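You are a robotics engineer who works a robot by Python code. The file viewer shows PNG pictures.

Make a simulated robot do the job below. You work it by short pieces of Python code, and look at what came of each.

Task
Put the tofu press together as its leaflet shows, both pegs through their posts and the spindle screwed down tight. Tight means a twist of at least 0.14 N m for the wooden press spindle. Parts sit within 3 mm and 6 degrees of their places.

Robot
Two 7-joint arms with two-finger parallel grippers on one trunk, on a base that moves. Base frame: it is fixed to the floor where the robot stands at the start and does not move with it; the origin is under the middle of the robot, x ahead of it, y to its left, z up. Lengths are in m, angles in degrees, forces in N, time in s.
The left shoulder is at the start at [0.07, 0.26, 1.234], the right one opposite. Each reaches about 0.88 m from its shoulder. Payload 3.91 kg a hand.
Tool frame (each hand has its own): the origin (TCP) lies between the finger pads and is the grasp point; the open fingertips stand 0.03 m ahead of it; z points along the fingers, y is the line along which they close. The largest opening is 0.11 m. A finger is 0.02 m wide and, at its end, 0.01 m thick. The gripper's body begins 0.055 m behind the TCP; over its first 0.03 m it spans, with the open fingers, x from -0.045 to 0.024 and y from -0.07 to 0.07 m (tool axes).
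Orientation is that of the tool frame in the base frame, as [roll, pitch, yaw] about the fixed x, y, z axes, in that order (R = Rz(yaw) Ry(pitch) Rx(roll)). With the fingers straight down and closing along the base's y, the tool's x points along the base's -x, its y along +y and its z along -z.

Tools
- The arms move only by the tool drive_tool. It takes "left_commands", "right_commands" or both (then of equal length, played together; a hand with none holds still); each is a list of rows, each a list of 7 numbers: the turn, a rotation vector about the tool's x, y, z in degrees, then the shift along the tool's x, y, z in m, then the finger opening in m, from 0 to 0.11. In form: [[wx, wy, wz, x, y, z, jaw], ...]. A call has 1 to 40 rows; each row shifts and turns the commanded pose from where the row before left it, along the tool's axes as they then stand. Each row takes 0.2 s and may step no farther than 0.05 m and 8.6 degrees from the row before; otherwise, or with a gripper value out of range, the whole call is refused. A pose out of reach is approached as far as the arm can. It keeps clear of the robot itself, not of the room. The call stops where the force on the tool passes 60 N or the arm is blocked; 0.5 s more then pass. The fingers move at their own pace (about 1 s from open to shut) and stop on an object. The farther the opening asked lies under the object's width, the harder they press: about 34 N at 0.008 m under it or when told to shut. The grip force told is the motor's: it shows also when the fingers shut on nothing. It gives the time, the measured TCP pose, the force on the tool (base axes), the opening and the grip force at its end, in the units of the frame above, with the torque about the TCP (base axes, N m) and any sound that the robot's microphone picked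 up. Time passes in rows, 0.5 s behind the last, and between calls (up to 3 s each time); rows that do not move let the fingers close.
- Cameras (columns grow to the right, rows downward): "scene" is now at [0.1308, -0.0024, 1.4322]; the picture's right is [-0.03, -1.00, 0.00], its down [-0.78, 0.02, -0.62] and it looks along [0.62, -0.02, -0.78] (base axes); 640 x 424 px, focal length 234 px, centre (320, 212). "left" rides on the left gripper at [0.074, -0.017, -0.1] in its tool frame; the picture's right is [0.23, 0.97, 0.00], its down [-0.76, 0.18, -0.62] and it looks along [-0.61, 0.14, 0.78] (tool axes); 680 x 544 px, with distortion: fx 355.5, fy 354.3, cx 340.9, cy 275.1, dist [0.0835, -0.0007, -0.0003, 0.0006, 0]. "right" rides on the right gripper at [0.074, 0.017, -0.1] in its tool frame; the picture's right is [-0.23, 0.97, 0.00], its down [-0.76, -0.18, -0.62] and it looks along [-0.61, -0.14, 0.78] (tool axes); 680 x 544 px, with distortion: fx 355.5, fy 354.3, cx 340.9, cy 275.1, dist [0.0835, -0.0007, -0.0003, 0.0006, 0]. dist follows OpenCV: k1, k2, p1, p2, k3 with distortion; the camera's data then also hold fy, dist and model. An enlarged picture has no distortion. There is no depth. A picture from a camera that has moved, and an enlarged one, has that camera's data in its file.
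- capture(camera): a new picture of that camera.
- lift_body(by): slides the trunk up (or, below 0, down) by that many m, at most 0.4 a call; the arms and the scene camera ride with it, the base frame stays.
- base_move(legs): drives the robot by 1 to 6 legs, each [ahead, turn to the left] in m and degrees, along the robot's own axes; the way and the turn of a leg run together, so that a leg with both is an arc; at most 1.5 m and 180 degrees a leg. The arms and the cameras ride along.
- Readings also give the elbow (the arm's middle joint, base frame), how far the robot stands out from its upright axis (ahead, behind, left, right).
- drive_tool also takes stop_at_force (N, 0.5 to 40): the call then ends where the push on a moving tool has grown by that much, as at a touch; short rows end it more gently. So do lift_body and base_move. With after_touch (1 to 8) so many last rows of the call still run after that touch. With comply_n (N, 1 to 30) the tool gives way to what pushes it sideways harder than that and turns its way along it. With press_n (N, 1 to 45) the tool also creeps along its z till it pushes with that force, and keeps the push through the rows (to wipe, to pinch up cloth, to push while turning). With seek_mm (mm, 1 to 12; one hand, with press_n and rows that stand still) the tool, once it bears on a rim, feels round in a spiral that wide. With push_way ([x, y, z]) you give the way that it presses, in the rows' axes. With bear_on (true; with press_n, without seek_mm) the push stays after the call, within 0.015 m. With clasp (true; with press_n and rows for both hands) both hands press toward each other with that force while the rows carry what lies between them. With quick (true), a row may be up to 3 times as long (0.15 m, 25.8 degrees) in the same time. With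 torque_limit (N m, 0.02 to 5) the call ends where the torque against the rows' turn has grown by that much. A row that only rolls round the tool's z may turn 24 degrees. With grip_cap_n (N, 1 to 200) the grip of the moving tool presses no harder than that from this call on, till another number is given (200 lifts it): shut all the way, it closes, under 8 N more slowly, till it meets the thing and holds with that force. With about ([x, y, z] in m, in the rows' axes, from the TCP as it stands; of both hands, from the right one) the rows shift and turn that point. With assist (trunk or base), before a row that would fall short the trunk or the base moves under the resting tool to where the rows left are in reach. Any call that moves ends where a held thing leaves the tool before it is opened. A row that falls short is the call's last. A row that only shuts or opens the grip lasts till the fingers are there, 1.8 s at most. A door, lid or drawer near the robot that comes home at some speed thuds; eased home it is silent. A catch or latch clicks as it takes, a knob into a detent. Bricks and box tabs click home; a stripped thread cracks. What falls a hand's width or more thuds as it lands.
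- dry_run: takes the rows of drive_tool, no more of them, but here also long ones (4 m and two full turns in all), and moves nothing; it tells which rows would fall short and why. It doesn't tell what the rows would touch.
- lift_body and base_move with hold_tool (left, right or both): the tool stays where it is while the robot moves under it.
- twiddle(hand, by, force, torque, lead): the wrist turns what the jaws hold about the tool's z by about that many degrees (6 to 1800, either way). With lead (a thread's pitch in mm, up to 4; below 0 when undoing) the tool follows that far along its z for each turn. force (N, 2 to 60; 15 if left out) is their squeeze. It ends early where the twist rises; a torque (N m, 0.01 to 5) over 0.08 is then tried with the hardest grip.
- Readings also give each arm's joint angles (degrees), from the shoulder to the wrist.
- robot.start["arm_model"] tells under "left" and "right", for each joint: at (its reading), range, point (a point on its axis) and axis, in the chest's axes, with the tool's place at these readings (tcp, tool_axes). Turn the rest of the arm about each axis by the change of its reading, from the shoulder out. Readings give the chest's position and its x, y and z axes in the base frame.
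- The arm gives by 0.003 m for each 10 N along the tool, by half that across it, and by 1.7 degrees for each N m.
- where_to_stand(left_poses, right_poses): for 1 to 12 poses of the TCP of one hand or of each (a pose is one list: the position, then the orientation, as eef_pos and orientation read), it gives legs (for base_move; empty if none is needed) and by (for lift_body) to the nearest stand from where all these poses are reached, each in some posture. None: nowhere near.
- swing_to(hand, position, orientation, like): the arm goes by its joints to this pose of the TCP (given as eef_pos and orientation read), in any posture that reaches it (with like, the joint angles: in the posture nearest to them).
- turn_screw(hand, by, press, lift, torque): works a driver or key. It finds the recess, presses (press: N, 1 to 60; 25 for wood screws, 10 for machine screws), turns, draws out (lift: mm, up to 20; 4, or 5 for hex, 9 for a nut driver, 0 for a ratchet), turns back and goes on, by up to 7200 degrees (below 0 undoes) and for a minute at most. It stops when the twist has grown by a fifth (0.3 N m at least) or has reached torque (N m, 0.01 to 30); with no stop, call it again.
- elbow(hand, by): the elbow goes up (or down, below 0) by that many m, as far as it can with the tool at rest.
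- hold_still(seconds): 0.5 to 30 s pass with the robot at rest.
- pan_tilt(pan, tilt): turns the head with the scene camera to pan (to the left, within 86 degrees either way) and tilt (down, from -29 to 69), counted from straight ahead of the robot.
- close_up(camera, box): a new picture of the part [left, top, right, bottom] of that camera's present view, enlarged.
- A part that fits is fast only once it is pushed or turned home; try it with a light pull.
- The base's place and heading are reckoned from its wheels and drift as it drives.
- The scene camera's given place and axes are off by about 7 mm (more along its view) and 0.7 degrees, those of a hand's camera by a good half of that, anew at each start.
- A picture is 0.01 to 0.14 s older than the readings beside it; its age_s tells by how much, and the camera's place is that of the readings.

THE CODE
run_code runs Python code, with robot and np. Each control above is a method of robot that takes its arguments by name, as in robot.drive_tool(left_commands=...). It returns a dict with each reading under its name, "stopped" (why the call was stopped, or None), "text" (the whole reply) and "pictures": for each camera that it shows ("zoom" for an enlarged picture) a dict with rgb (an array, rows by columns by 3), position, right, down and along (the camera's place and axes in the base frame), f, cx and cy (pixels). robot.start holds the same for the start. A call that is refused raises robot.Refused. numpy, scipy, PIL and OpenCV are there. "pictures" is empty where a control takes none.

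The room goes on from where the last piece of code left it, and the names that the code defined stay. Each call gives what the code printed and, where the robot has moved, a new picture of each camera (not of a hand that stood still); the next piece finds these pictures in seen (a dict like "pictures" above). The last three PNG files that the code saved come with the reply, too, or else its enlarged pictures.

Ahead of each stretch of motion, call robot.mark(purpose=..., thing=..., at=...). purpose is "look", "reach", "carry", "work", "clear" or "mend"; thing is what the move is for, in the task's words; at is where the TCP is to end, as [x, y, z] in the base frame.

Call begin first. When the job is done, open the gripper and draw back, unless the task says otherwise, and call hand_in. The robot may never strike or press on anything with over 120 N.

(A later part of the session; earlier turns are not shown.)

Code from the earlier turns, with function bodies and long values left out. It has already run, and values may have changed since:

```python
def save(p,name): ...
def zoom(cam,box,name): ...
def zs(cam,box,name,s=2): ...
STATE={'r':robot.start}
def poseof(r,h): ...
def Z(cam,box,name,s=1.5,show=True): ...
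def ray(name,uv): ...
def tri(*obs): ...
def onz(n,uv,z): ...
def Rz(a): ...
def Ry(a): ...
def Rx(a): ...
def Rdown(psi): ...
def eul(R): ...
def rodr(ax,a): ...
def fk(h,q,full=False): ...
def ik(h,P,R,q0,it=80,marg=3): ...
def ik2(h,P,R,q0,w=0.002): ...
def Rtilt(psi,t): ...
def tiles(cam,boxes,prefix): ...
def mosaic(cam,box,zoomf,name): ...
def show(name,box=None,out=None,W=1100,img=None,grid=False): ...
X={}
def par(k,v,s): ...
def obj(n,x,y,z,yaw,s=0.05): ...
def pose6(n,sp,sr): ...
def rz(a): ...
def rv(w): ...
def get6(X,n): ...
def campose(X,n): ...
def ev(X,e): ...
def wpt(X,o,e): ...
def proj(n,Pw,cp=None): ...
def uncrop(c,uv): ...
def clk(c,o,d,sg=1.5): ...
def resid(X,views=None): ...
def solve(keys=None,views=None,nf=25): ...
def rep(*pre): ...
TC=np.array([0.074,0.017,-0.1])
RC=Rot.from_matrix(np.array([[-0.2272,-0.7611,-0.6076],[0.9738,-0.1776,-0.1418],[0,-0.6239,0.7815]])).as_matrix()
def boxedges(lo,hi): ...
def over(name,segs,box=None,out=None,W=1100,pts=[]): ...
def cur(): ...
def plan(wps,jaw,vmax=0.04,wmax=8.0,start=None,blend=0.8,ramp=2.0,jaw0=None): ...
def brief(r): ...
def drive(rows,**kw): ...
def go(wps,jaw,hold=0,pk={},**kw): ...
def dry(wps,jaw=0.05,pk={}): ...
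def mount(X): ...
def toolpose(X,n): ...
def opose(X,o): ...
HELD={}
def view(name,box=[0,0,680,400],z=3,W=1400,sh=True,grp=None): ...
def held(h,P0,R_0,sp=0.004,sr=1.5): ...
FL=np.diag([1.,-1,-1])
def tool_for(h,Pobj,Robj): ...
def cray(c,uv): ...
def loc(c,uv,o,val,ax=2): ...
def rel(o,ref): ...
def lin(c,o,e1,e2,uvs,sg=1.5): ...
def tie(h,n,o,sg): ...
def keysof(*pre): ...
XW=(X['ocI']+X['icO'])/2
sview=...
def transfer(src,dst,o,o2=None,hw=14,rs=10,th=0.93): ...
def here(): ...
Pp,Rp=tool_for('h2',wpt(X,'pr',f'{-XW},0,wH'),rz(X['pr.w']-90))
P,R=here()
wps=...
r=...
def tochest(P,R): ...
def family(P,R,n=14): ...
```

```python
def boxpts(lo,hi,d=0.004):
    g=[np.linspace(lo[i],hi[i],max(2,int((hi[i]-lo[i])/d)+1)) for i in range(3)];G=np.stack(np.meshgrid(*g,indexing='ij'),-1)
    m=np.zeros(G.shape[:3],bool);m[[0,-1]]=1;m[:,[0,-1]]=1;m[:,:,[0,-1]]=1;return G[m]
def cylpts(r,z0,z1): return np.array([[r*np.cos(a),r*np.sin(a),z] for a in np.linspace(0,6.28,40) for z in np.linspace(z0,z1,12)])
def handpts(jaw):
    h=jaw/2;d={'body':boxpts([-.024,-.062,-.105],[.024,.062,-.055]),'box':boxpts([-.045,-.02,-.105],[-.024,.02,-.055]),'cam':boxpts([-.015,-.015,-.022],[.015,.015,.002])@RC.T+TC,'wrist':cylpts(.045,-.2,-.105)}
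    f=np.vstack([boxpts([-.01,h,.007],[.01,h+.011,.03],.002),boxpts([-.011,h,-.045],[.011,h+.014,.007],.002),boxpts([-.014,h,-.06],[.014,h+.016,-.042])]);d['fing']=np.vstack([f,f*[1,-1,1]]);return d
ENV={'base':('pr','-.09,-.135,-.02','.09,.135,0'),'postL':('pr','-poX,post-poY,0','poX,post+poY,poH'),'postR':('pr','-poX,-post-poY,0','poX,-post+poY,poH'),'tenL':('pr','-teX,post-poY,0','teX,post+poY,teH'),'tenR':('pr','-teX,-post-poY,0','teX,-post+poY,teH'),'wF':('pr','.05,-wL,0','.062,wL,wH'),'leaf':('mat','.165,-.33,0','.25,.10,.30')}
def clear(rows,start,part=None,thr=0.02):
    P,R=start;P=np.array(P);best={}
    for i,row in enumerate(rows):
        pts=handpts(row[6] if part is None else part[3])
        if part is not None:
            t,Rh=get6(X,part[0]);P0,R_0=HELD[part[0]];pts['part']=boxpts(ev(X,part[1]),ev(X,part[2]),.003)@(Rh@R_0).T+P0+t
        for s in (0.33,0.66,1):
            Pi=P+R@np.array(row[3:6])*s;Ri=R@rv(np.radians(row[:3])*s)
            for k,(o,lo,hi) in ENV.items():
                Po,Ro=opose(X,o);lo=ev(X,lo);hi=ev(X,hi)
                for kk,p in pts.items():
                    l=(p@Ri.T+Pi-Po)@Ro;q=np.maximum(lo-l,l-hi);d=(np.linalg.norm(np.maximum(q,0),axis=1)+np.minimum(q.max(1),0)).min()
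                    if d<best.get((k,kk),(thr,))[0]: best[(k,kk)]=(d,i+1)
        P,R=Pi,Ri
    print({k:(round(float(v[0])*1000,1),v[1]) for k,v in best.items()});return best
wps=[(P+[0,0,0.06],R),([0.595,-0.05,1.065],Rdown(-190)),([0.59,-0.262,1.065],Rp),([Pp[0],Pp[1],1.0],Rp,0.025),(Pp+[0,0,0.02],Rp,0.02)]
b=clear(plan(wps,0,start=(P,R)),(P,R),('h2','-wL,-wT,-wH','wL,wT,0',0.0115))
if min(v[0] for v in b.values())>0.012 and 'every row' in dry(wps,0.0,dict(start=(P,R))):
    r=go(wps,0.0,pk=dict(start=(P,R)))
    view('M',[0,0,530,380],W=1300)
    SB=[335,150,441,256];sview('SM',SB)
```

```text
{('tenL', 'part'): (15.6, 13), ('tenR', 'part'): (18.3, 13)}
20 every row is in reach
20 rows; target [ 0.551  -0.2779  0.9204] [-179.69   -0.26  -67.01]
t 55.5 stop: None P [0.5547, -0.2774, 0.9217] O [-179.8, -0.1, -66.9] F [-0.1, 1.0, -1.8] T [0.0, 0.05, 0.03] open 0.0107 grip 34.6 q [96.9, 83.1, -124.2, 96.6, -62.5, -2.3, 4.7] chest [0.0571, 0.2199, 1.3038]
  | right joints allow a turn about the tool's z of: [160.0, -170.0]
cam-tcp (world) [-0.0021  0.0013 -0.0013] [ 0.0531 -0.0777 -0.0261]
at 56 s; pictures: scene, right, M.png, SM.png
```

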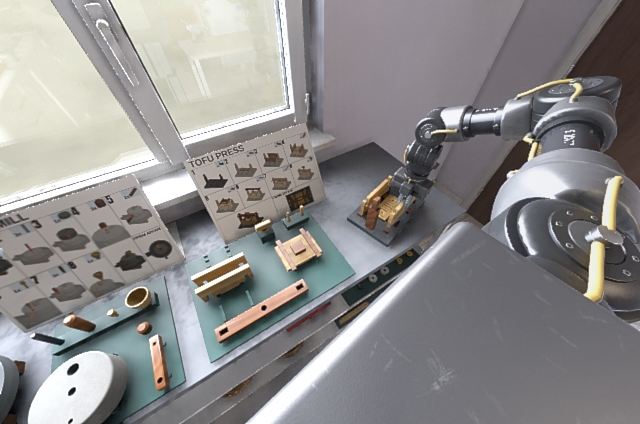

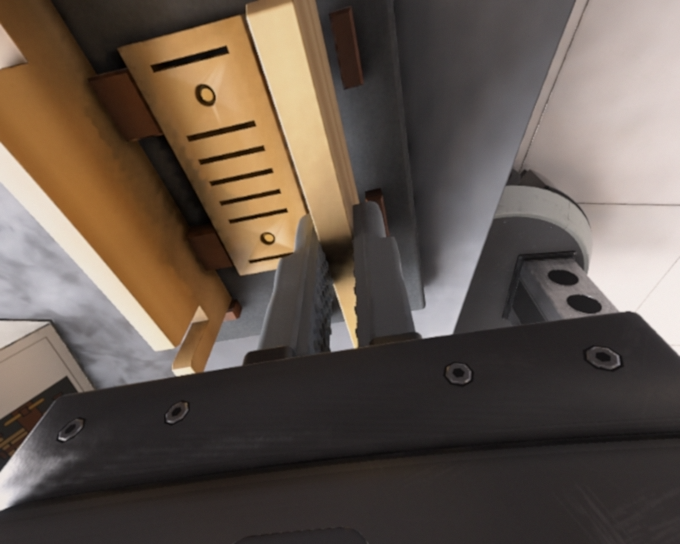

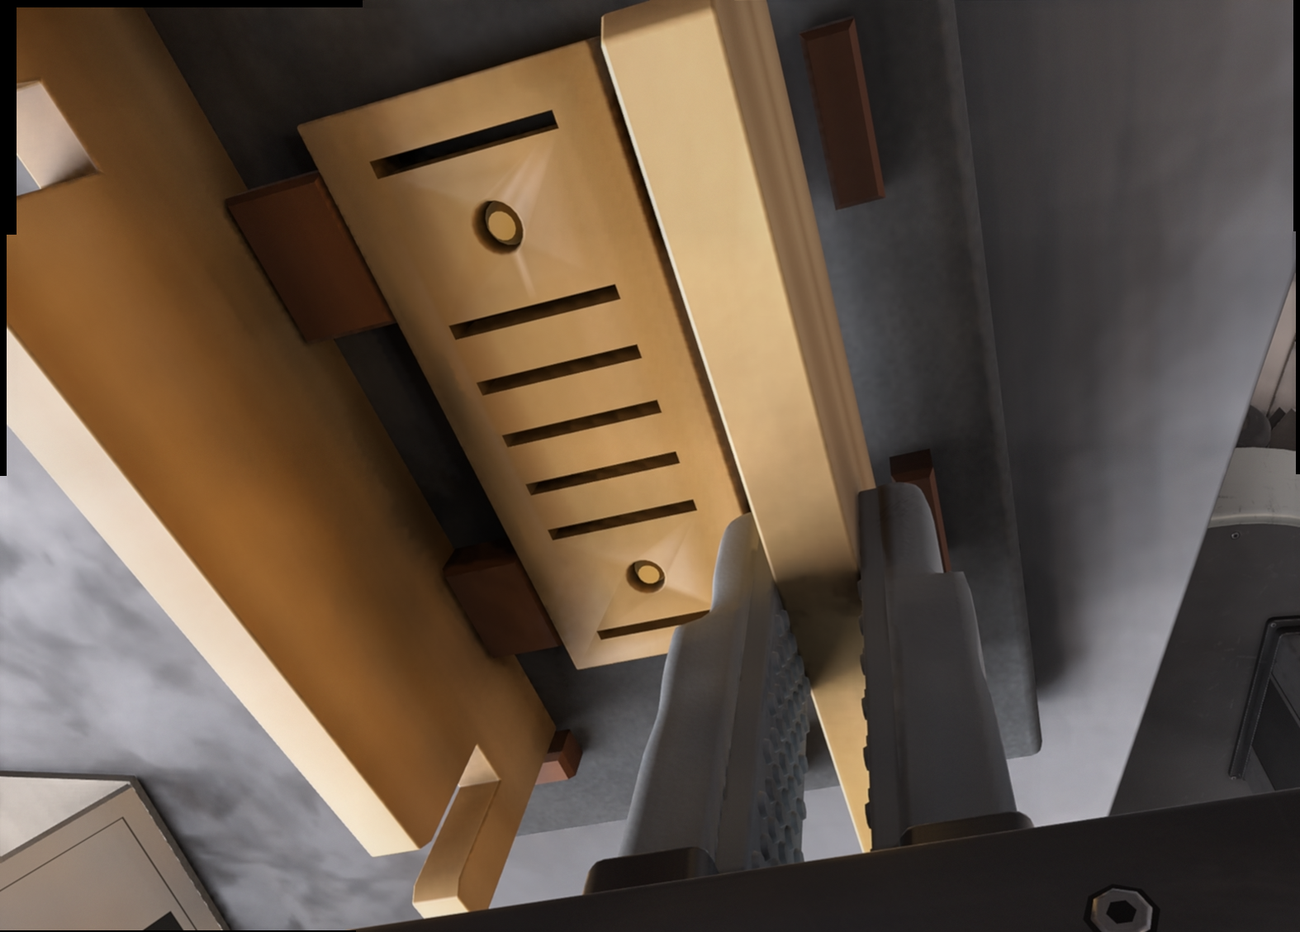

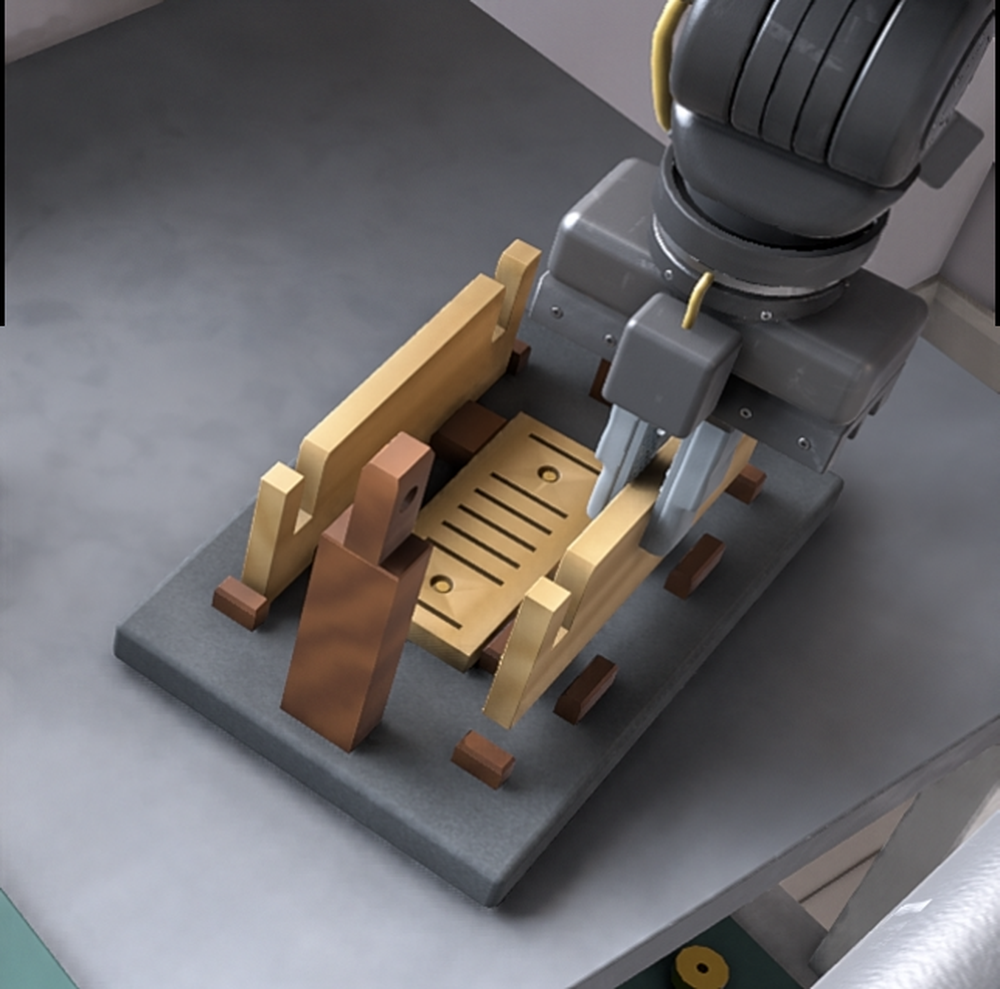

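```python
clk('SM','pr',{'poX,post+poY,0':(281,708),'-poX,post+poY,0':(350,752),'-poX,post-poY,0':(382,719),'poX,post+poY,poH':(323,535),'-poX,post+poY,poH':(398,578),'-poX,post-poY,poH':(432,545),'-ocI,cyO,0':(554,712),'-ocO,cyO,0':(576,725),'-exI,ecO,0':(452,762),'-exO,ecO,0':(499,789),'exO,ecO,0':(212,604),'exI,ecO,0':(253,630),'-ocI,-cyI,0':(664,586),'-ocO,-cyI,0':(686,598),'0,pin,pinH':(442,584),'0,-pin,pinH':(549,474),'-teX,post,hoZ':(410,495)})
clk('SM','h2@M',{'-wL,wT,0':(525,596),'-wL,-wT,0':(554,614),'-wL,wT,-wH':(483,714),'-wL,-wT,-wH':(510,730),'-sO,wT,0':(543,577),'-sO,-wT,0':(571,594)})
obj('wF',*wpt(X,'pr',f'{XW},0,wH'),X['pr.w']-90)
clk('SM','wF',{'-wL,wT,0':(260,478),'-wL,-wT,0':(286,494),'-sO,wT,0':(278,462),'-sO,-wT,0':(304,477),'wL,wT,0':(518,238),'wL,-wT,0':(541,251),'-sI,wT,0':(304,438),'-sI,-wT,0':(329,453),'sI,wT,0':(480,273),'sI,-wT,0':(504,286)})
clk('M','pr',{'0,-pin,pinH':(503,226),'0,pin,pinH':(649,574),'icO-cc,-cyO,cH':(228,208),'icI+cc,-cyO,cH':(315,182),'icO-cc,-cyI,cH':(308,343),'-ocI-cc,-cyI,cH':(838,209),'-ocO+cc,-cyI,cH':(876,200),'-ocO,-cyI,0':(885,195),'-ocO,-cyO,0':(853,16),'-ocI,-cyO,0':(801,32),'-ocI,cyI,0':(890,457),'-ocO,cyI,0':(930,449),'exI,ecI,0':(570,729)})
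clk('M','h2@M',{'sI,wT,0':(601,48),'sI,-wT,0':(714,18)},2.5)
clk('M','wF',{'-sI,wT,0':(372,857),'-sI,-wT,0':(421,849),'-sO,wT,0':(413,903),'-sO,-wT,0':(456,896)})
solve(keysof('g_M','g_SM','h2','wF'));rep('h2','g_M')
e=rel('h2@M','pr');print(e,rel('wF','pr'))
Pp,Rp=tool_for('h2',wpt(X,'pr',f'{-XW},0,wH'),rz(X['pr.w']-90))
if abs(e[0][0]+56)<4 and abs(e[0][1])<4:
    r=go([(Pp+[0,0,0.016],Rp,0.004),(Pp+[0,0,-0.003],Rp,0.003)],0.0,pk=dict(start=toolpose(X,'M')),stop_at_force=6)
    sview('SN',SB)
```

```text
rms 0.85 nfev 6
h2.t0=-0.27±0.10 h2.r0=-0.32±0.15 h2.t1=-0.08±0.10 h2.r1=-0.23±0.10 h2.t2=0.35±0.26 h2.r2=-0.08±0.08 g_M.t0=0.19±0.24 g_M.r0=-0.02±0.06 g_M.t1=-0.88±0.21 g_M.r1=-0.06±0.06 g_M.t2=0.71±0.26 g_M.r2=-0.04±0.05
(array([-53.59,   0.08,  89.56]), array([  0.02,   0.11, -89.88])) (array([56.03, -0.18, 69.4 ]), array([  0.  ,   0.  , -89.67]))
10 rows; target [ 0.5511 -0.2779  0.8976] [-179.68   -0.23  -67.08]
t 58.0 stop: stopped in row 10 (right hand): the force on the tool changed by as much as was asked; the commanded pose now lies on the row's line, as far along as the tool got P [0.5506, -0.2794, 0.9005] O [-179.7, -0.2, -67.0] F [0.3, 1.7, 0.3] T [0.07, -0.07, 0.01] open 0.0107 grip 33.6 q [93.4, 82.2, -125.1, 95.5, -58.0, -2.7, 4.6] chest [0.057, 0.2201, 1.3038]
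  | right joints allow a turn about the tool's z of: [170.0, -180.0]
  | stopped in row 10 (right hand): the force on the tool changed by as much as was asked; the commanded pose now lies on the row's line, as far along as the tool got
at 58 s; pictures: scene, right, SN.png
```

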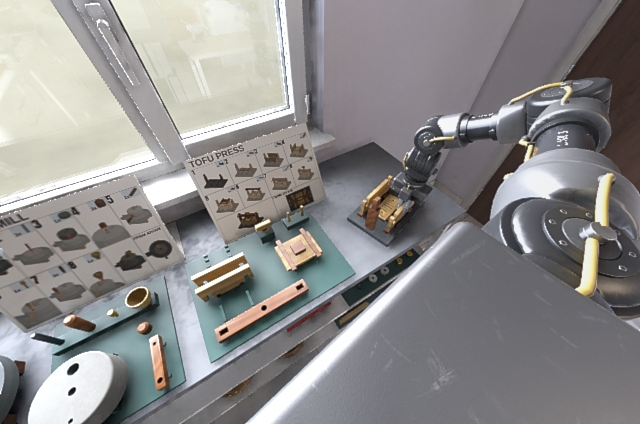

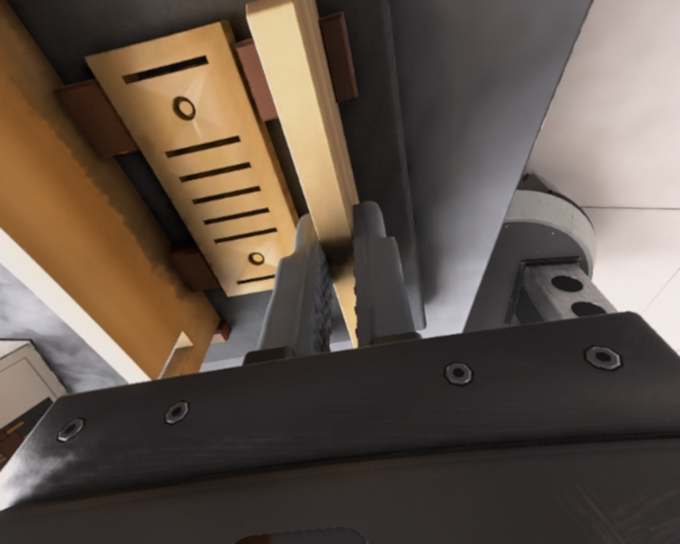

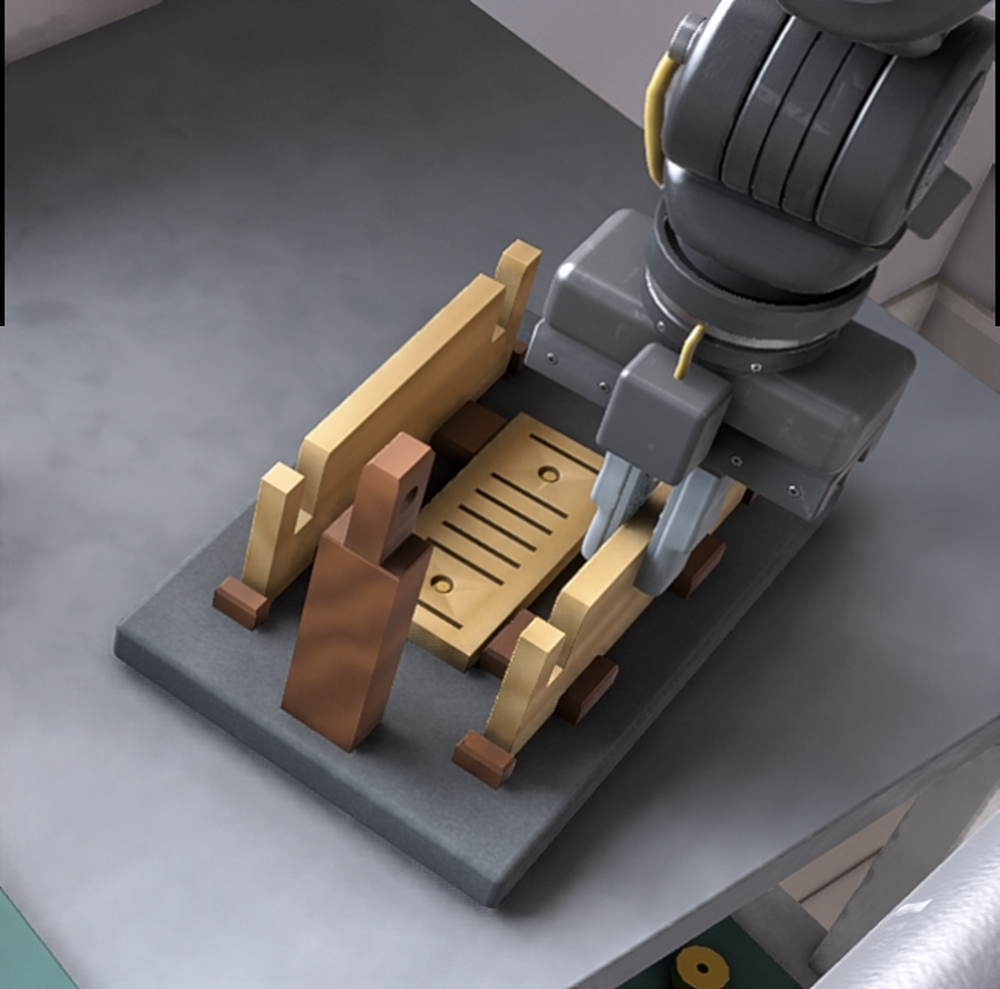

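```python
ENV['wN']=('pr','-.062,-wL,0','-.05,wL,wH')
P,R=here();P=P-[0,0,0.002]
tgt=wpt(X,'e1','0,0.035,0.06');Rt=Rdown(X['e1.w']-270)
wps=[(P+[0,0,0.04],R,0.025),([P[0]+0.01,P[1],1.035],R),([0.56,-0.08,1.035],Rdown(-252)),(tgt+[0,-0.03,0.04],Rt,0.046),(tgt,Rt,0.025)]
b=clear(plan(wps,0.034,start=(P,R)),(P,R))
if 'every row' in dry(wps,0.034,dict(start=(P,R))):
    robot.mark(purpose='clear',thing='second long wall',at=[float(t) for t in P+[0,0,0.13]])
    drive([[0]*6+[0.034]])
    robot.mark(purpose='reach',thing='first end wall',at=[float(t) for t in tgt-[0,0,0.048]])
    r=go(wps,0.034,pk=dict(start=(P,R)))
    view('O');sview('SO',SB)
```

```text
{('wN', 'fing'): (9.2, 1)}
23 every row is in reach
t 58.8 stop: None P [0.5501, -0.2806, 0.9001] O [-179.7, -0.2, -67.0] F [0.3, 0.0, -1.0] T [-0.03, -0.01, -0.04] open 0.0341 grip 0.0 q [93.4, 82.3, -125.1, 95.4, -57.9, -2.6, 4.5] chest [0.057, 0.2199, 1.3038]
  | right joints allow a turn about the tool's z of: [170.0, -180.0]
23 rows; target [0.5475 0.3733 0.938 ] [180.     0.   -82.56]
t 64.1 stop: None P [0.5504, 0.3733, 0.9377] O [179.8, -0.2, -82.6] F [-0.9, 0.1, 0.4] T [0.03, 0.03, 0.0] open 0.0341 grip 0.0 q [91.6, -7.5, -116.5, 75.6, -64.7, 8.0, 92.2] chest [0.0565, 0.22, 1.303]
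  | right joints allow a turn about the tool's z of: [90.0, -280.0]
cam-tcp (world) [-0.002   0.0003  0.0005] [-0.0846 -0.0145 -0.0313]
at 64 s; pictures: scene, right, O.png, SO.png
```

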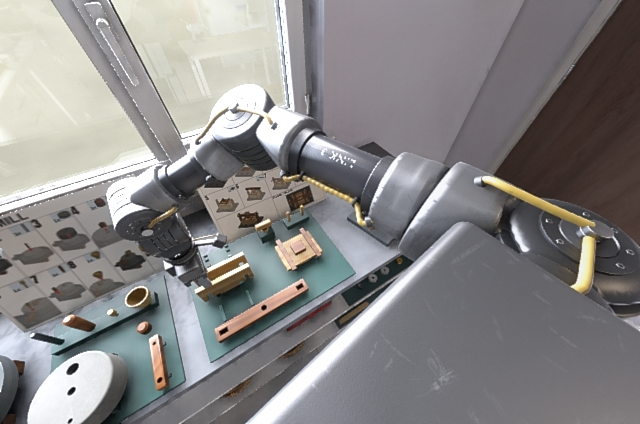

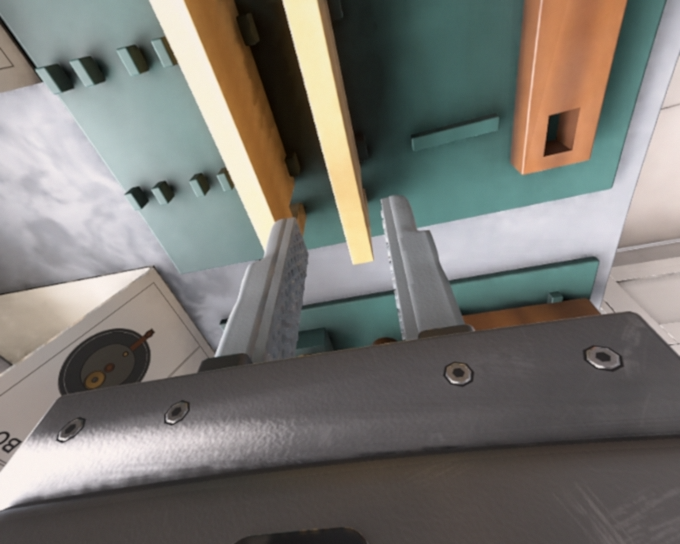

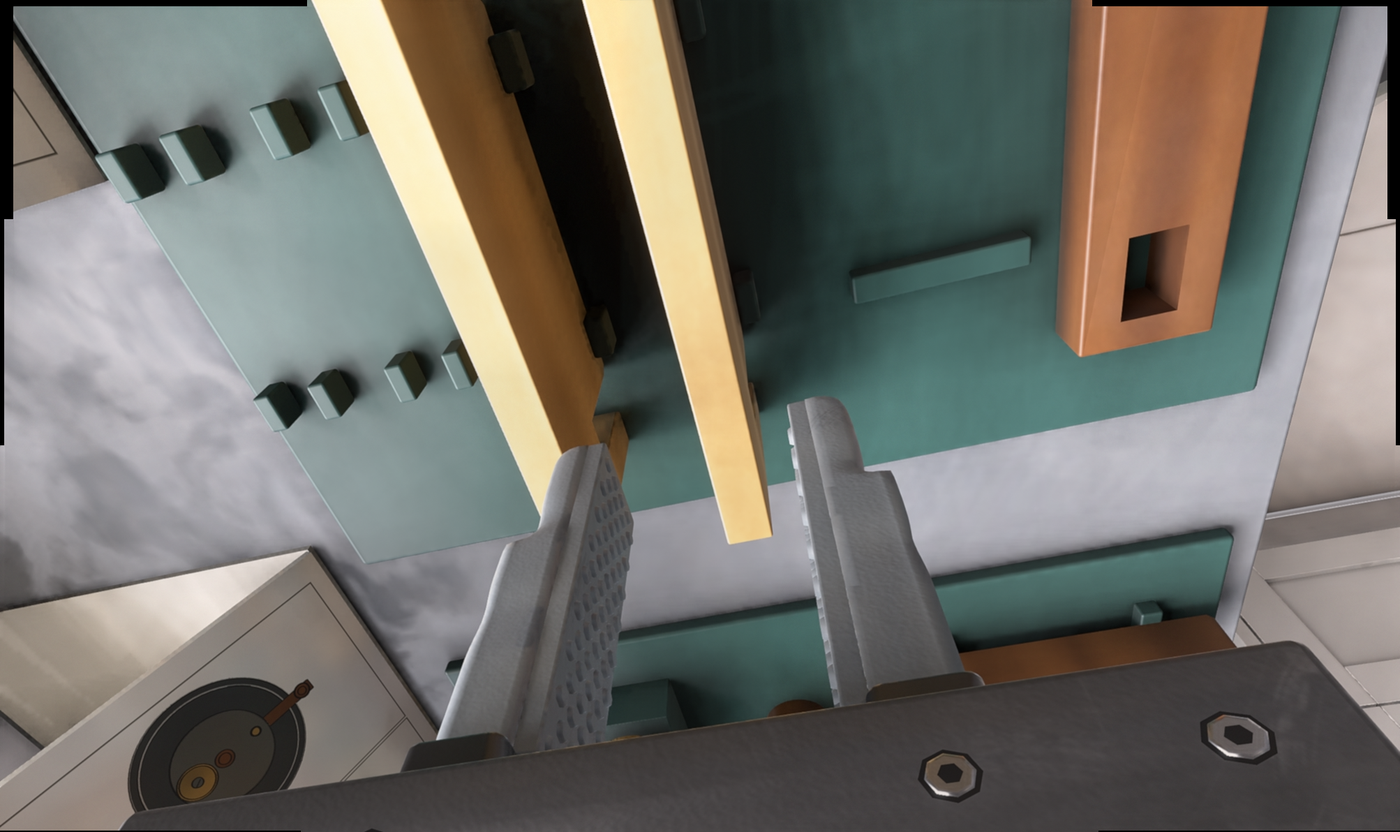

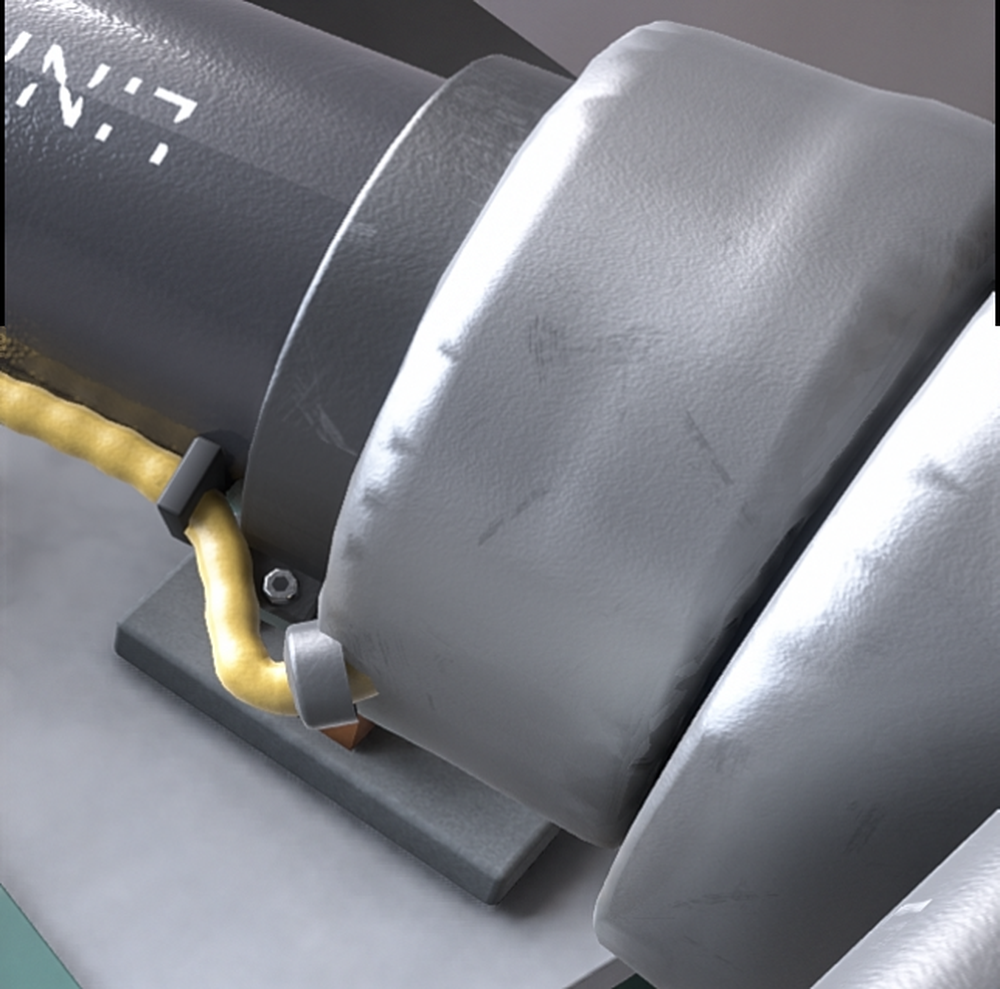

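```python
clk('O','e1',{'wT,eL,0':(728,545),'-wT,eL,0':(771,538)})
lin('O','e1','wT,-eL,0','wT,eL,0',[(584,5)]);lin('O','e1','-wT,-eL,0','-wT,eL,0',[(655,5)])
lin('O','e2','wT,-eL,0','wT,eL,0',[(313,5),(540,512)]);lin('O','e2','-wT,-eL,0','-wT,eL,0',[(385,5),(561,452)])
clk('O','bm',{'bmW,bmL,0':(1080,357),'-bmW,bmL,0':(1211,331),'moW,post-moL,0':(1129,238),'-moW,post-moL,0':(1190,225),'-moW,post+moL,0':(1177,311),'moW,post+moL,0':(1121,322)})
solve(keysof('g_O','e1','e2','bm.'));rep('g_O','e1','e2','bm.')
print(rel('e1','T:O'))
tgt=wpt(X,'e1','0,0.035,0.011');Rt=Rdown(X['e1.w']-270)
rows=plan([(tgt+[0,0,0.025],Rt,0.02),(tgt,Rt,0.015)],0.034,start=toolpose(X,'O'))
rows+=[[0]*6+[0.034],[0]*6+[0.0]]
r=drive(rows)
view('Q',[80,0,680,380],W=1300)
```

```text
rms 0.84 nfev 4
bm.x=443.44±0.07 bm.y=259.65±0.08 bm.z=828.08±0.13 bm.w=7.47±0.04 e1.x=552.05±0.09 e1.y=338.63±0.11 e1.z=878.00±0.17 e1.w=7.39±0.08 e2.x=596.44±0.13 e2.y=344.33±0.15 e2.z=878.06±0.30 e2.w=7.46±0.09 g_O.t0=1.12±0.24 g_O.r0=-0.02±0.07 g_O.t1=-0.32±0.32 g_O.r1=-0.05±0.06 g_O.t2=-0.20±0.32 g_O.r2=0.03±0.06
(array([34.08,  2.04, 60.02]), array([-179.69,    0.15,  -90.  ]))
t 66.3 stop: None P [0.5483, 0.373, 0.8896] O [-179.8, 0.1, -82.6] F [0.4, 0.0, -0.2] T [0.01, -0.01, 0.02] open 0.011 grip 34.0 q [87.3, -9.1, -121.2, 71.9, -59.6, 6.4, 91.2] chest [0.0566, 0.2197, 1.303]
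  | right joints allow a turn about the tool's z of: [90.0, -280.0]
cam-tcp (world) [-0.0023  0.0012  0.0019] [0.0116 0.0761 0.114 ]
at 66 s; pictures: scene, right, Q.png
```

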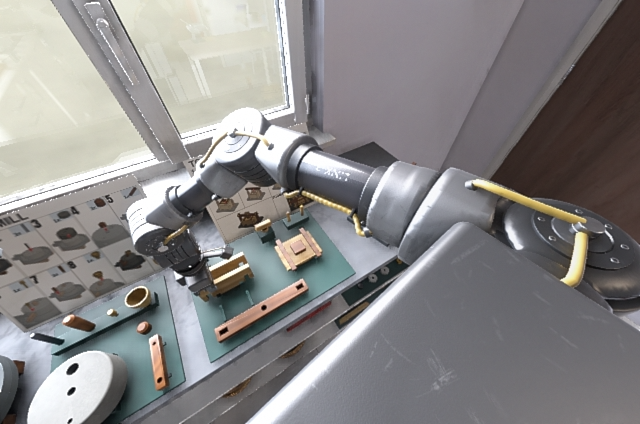

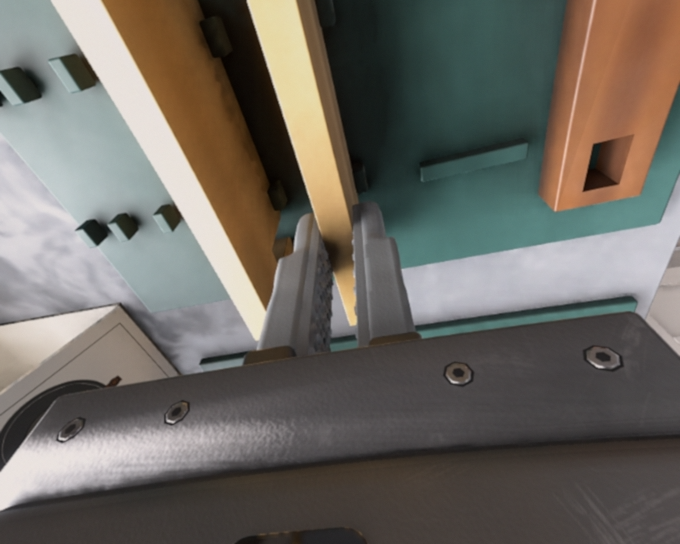

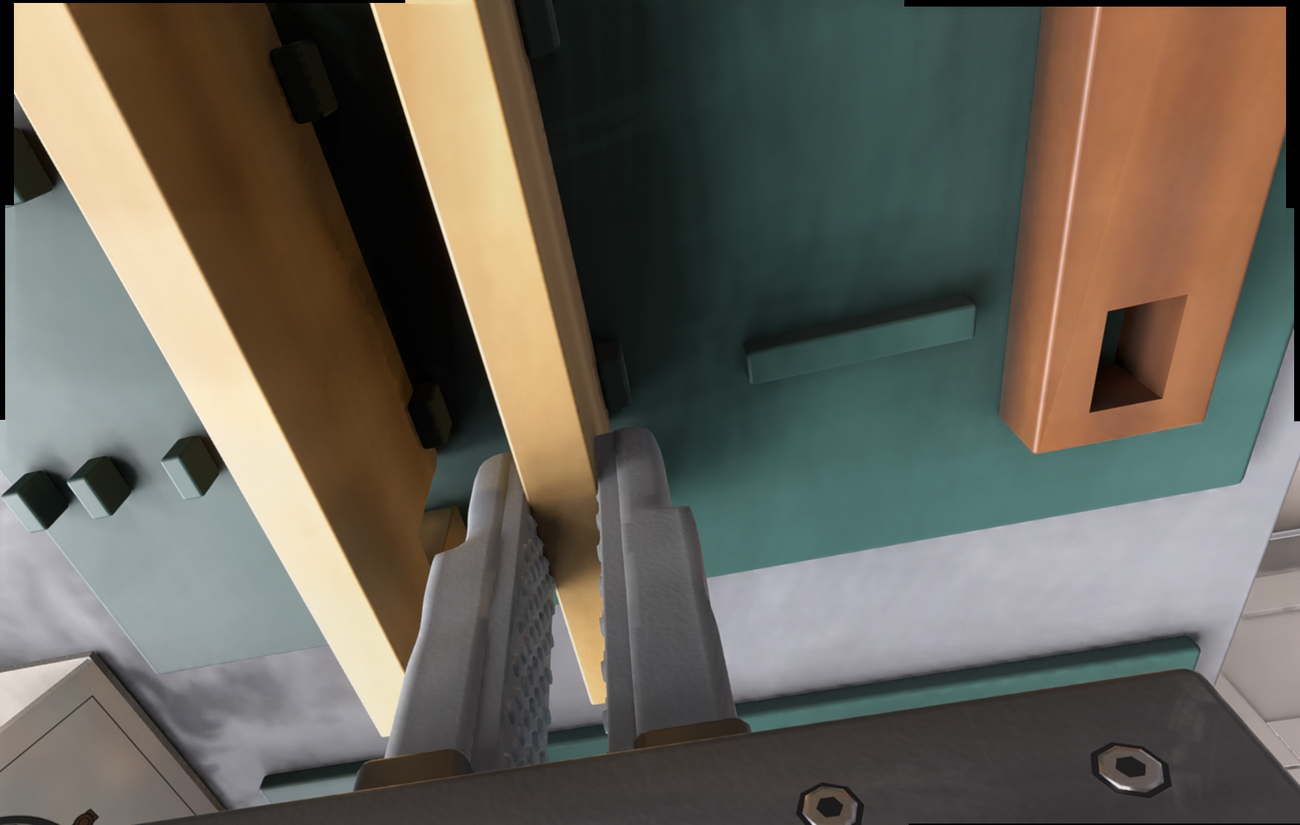

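```python
RE=np.array([[0,-1.,0],[-1,0,0],[0,0,-1]])
held('h3',[0.035,0,0.012],RE,0.003,0.5)
clk('Q','bm',{'bmW,bmL,0':(1035,454),'-bmW,bmL,0':(1203,423),'moW,post-moL,0':(1108,311),'-moW,post-moL,0':(1187,294),'-moW,post+moL,0':(1163,399),'moW,post+moL,0':(1089,413)})
clk('Q','e2',{'wT,eL,0':(380,738)});lin('Q','e2','wT,-eL,0','wT,eL,0',[(16,100)]);lin('Q','e2','-wT,-eL,0','-wT,eL,0',[(64,5),(405,671)])
clk('Q','h3@Q',{'wT,eL,0':(592,705)})
lin('Q','h3@Q','wT,-eL,0','wT,eL,0',[(371,5),(511,452)]);lin('Q','h3@Q','-wT,-eL,0','-wT,eL,0',[(475,5),(592,480)]);lin('Q','h3@Q','-wT,-eL,-wH','-wT,eL,-wH',[(513,5),(610,430)])
tie('h3','Q','e1',np.array([.002,.0003,.0003,.1,.5,1]))
solve(keysof('g_Q','h3','e2'));rep('h3','g_Q','sO','sI')
YS=(X['sO']+X['sI'])/2
Pp,Rp=tool_for('h3',wpt(X,'pr',f'0,{-YS},wH'),rz(X['pr.w']-90));print(Pp,eul(Rp))
P,R=toolpose(X,'Q')
wps=[(P+[0,0,0.04],R,0.025),(P+[0,0,0.10],R),([0.60,-0.04,1.075],Rdown(-315),0.046),([Pp[0],Pp[1]+0.01,1.075],Rp),(Pp+[0,0,0.12],Rp,0.03),(Pp+[0,0,0.077],Rp,0.02)]
b=clear(plan(wps,0,start=(P,R)),(P,R),('h3','-wT,-eL,-wH','wT,eL,0',0.0115))
if min(v[0] for v in b.values())>0.006 and 'every row' in dry(wps,0.0,dict(start=(P,R))):
    robot.mark(purpose='carry',thing='first end wall',at=[float(t) for t in Pp])
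    r=go(wps,0.0,pk=dict(start=(P,R)))
    view('R');sview('SR',SB)
```

```text
rms 0.84 nfev 5
sO=79.43±0.32 sI=62.52±0.29 g_Q.t0=0.69±0.23 g_Q.r0=-0.03±0.06 g_Q.t1=-0.33±0.26 g_Q.r1=-0.04±0.06 g_Q.t2=-1.37±0.21 g_Q.r2=-0.01±0.06 h3.t0=0.57±0.32 h3.r0=0.35±0.18 h3.t1=-0.03±0.11 h3.r1=0.08±0.11 h3.t2=0.04±0.31 h3.r2=0.07±0.12
[ 0.6678 -0.3183  0.9063] [ 179.648     0.0835 -156.9341]
{('wF', 'part'): (8.0, 26), ('wN', 'part'): (8.0, 26)}
26 every row is in reach
26 rows; target [ 0.6678 -0.3183  0.9833] [ 179.65    0.08 -156.93]
t 72.0 stop: None P [0.6687, -0.3209, 0.9806] O [179.3, 0.0, -156.9] F [0.0, -0.6, -1.4] T [0.02, 0.0, -0.01] open 0.0109 grip 34.0 q [102.5, 67.4, -128.5, 63.6, -67.6, 16.6, 79.9] chest [0.0565, 0.2206, 1.3051]
  | right joints allow a turn about the tool's z of: [100.0, -250.0]
cam-tcp (world) [-0.0003  0.0009  0.0002] [ 0.0062 -0.0864 -0.0444]
at 72 s; pictures: scene, right, R.png, SR.png
```

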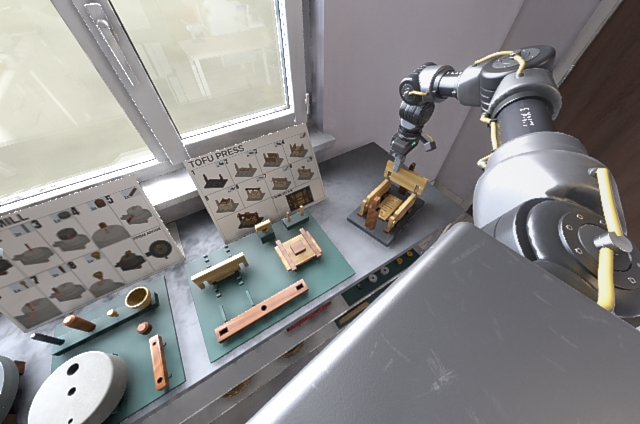

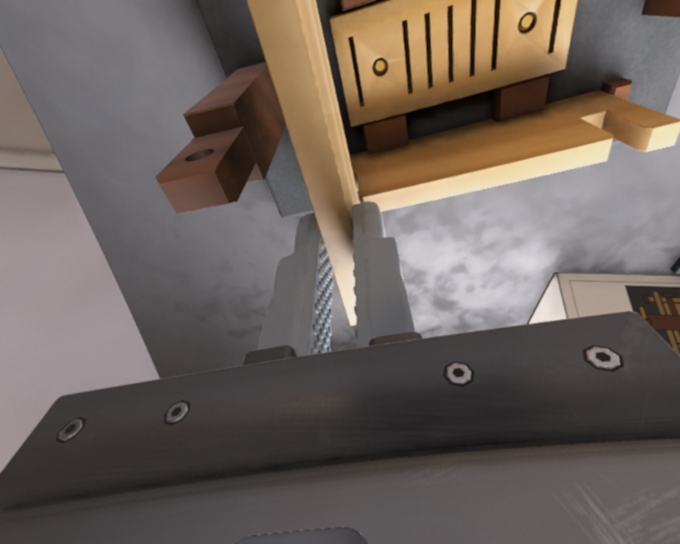

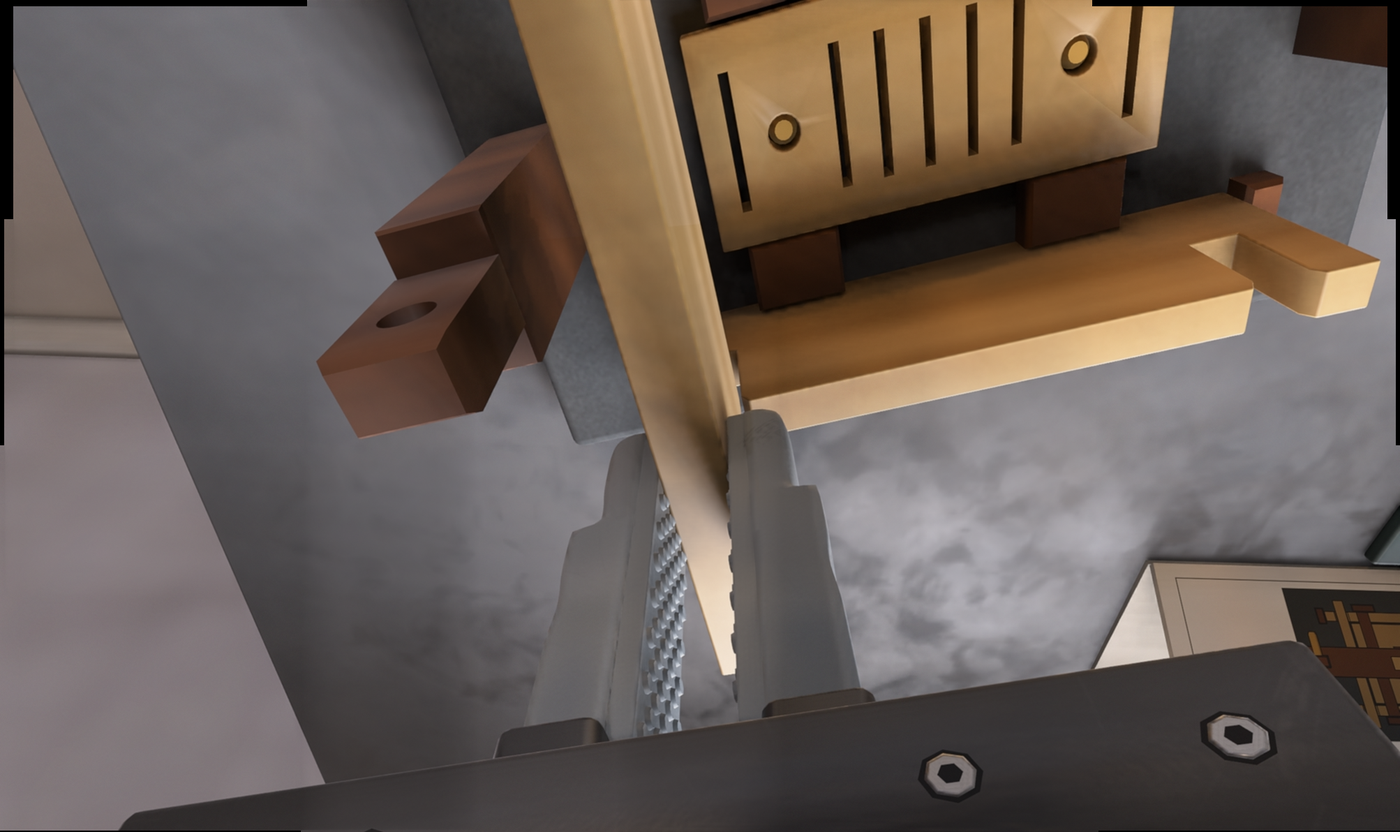

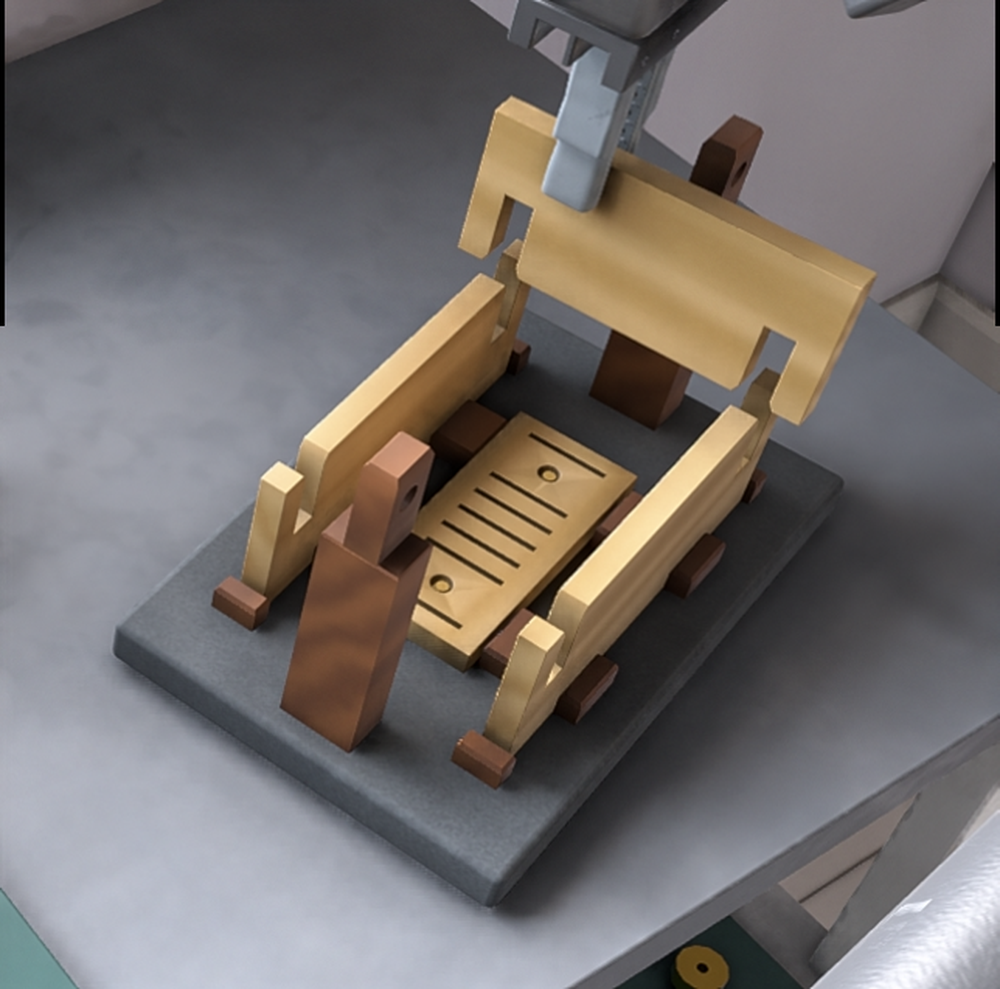

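```python
transfer('SM','SR','pr');transfer('SM','SR','wF')
obj('wN',*wpt(X,'pr',f'{-XW},0,wH'),X['pr.w']-90)
clk('SR','wN',{'-wL,wT,0':(520,634),'-wL,-wT,0':(548,651),'-sO,wT,0':(537,616),'-sO,-wT,0':(565,632),'-sI,wT,0':(561,589),'-sI,-wT,0':(588,605),'sI,wT,0':(729,404),'sI,-wT,0':(757,419)})
clk('SR','h3@R',{'-wT,eL,0':(497,108),'wT,eL,0':(511,96),'-wT,-eL,0':(866,288),'wT,-eL,0':(878,274),'-wT,eL,-wH':(458,246),'-wT,-eL,-wH':(799,425)})
clk('R','pr',{'0,-pin,pinH':(784,131),'0,pin,pinH':(1078,53),'-poX,-post-poY,poH':(375,234),'-poX,-post+poY,poH':(480,207),'poX,-post+poY,poH':(541,362),'-poX,-post-poY,0':(489,140),'-ttX,-post-ttY,teH':(322,375),'-ttX,-post+ttY,teH':(437,348),'ttX,-post+ttY,teH':(470,412),'ttX,-post-ttY,teH':(359,438),'-teX,-post,hoZ':(406,315),'-teX,-post+teY,poH':(499,254),'poX,post-poY,0':(1294,53),'icO-cc,-cyO,cH':(763,310),'icO-cc,cyO,cH':(1119,228)})
clk('R','wF',{'-wL,-wT,0':(1380,260),'-wL,wT,0':(1367,307),'-sI,-wT,0':(1253,287),'-sI,wT,0':(1245,333),'sI,-wT,0':(749,400),'-sO,wT,0':(1317,317)})
clk('R','h3@R',{'wT,eL,0':(722,675)})
solve();rep('h3','g_R','pr.','m_r');rep('dims')
e=rel('h3@R','pr');print(e,rel('wF','pr'),rel('wN','pr'),YS)
```

```text
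transferred 13
transferred 6
rms 0.81 nfev 5
pr.x=607.68±0.30 pr.y=-266.88±0.30 pr.z=825.64±0.79 pr.w=23.07±0.05 m_right.t0=0.45±0.25 m_right.r0=0.30±0.05 m_right.t1=-1.38±0.48 m_right.r1=-0.41±0.05 m_right.t2=-1.52±0.64 m_right.r2=-0.19±0.04 h3.t0=0.64±0.39 h3.r0=0.33±0.18 h3.t1=-0.07±0.15 h3.r1=0.05±0.10 h3.t2=0.11±0.71 h3.r2=-0.04±0.12 g_R.t0=-0.10±0.43 g_R.r0=0.04±0.06 g_R.t1=0.82±0.42 g_R.r1=0.02±0.06 g_R.t2=0.11±0.33 g_R.r2=0.04±0.05
bdL=63.42±0.12 bdW=27.89±0.09 pin=39.98±0.08 bmL=133.55±0.17 bmW=17.46±0.11 post=113.77±0.11 moL=11.39±0.07 moW=7.31±0.07 wL=90.53±0.13 wT=5.82±0.02 wH=69.04±0.26 eL=75.75±0.12 lidX=47.87±0.16 lidY=62.92±0.17 batX=61.60±0.10 batO=51.73±0.12 batI=38.15±0.12 batZ=8.81±0.26 blkX=18.91±0.20 blkY=19.43±0.16 blkZ=17.45±0.45 matX=158.30±0.70 matY=227.89±1.03 poX=15.70±0.07 poY=10.76±0.07 poH=101.97±0.19 teX=7.08±0.12 teY=10.47±0.24 teH=144.19±0.26 ttX=5.58±0.10 ttY=9.73±0.13 hoZ=128.85±0.29 pinH=10.71±0.19 fW=9.71±0.11 fZ=30.01±0.47 fY=0.82±0.18 ocO=72.12±0.10 ocI=62.52±0.10 icO=49.52±0.09 icI=28.80±0.10 cyO=55.00±0.08 cyI=28.54±0.05 cH=11.74±0.12 cC=9.92±0.29 cc=1.11±0.06 exO=66.04±0.14 exI=46.02±0.14 ecO=101.19±0.16 ecI=92.03±0.21 bdT=10.73±0.87 sO=79.36±0.14 sI=62.44±0.11
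(array([ -0.41, -71.96, 143.16]), array([  0.02,   0.39, -89.94])) (array([55.94, -0.18, 69.29]), array([  0.  ,   0.  , -89.68])) (array([-55.5 ,  -2.22,  67.43]), array([  0.  ,   0.  , -89.72])) 0.07097851561754281
at 72 s; pictures: none, as the robot has not moved
```

```python
Pp,Rp=tool_for('h3',wpt(X,'pr','0,-0.0712,wH'),rz(X['pr.w']-90))
wps=[(Pp+[0,0,0.069],Rp,0.004),(Pp+[0,0,0.008],Rp,0.005),(Pp+[0,0,-0.003],Rp,0.003)]
clear(plan(wps,0.0115,start=toolpose(X,'R')),toolpose(X,'R'))
r=go(wps,0.0,pk=dict(start=toolpose(X,'R')),stop_at_force=6)
sview('ST',SB)
```

```text
{('postR', 'fing'): (14.9, 19), ('wF', 'fing'): (4.0, 20), ('tenR', 'fing'): (17.4, 17), ('tenR', 'body'): (4.5, 18)}
20 rows; target [ 0.6684 -0.3184  0.9038] [ 179.67    0.05 -156.96]
t 76.6 stop: stopped in row 20 (right hand): the force on the tool changed by as much as was asked; the commanded pose now lies on the row's line, as far along as the tool got P [0.6685, -0.3205, 0.9064] O [179.9, 0.0, -157.0] F [0.5, 0.0, 0.7] T [0.0, -0.03, -0.01] open 0.0109 grip 34.8 q [87.5, 65.1, -122.6, 59.1, -58.5, 16.2, 81.1] chest [0.0566, 0.2195, 1.3036]
  | right joints allow a turn about the tool's z of: [100.0, -260.0]
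  | stopped in row 20 (right hand): the force on the tool changed by as much as was asked; the commanded pose now lies on the row's line, as far along as the tool got
at 77 s; pictures: scene, right, ST.png
```

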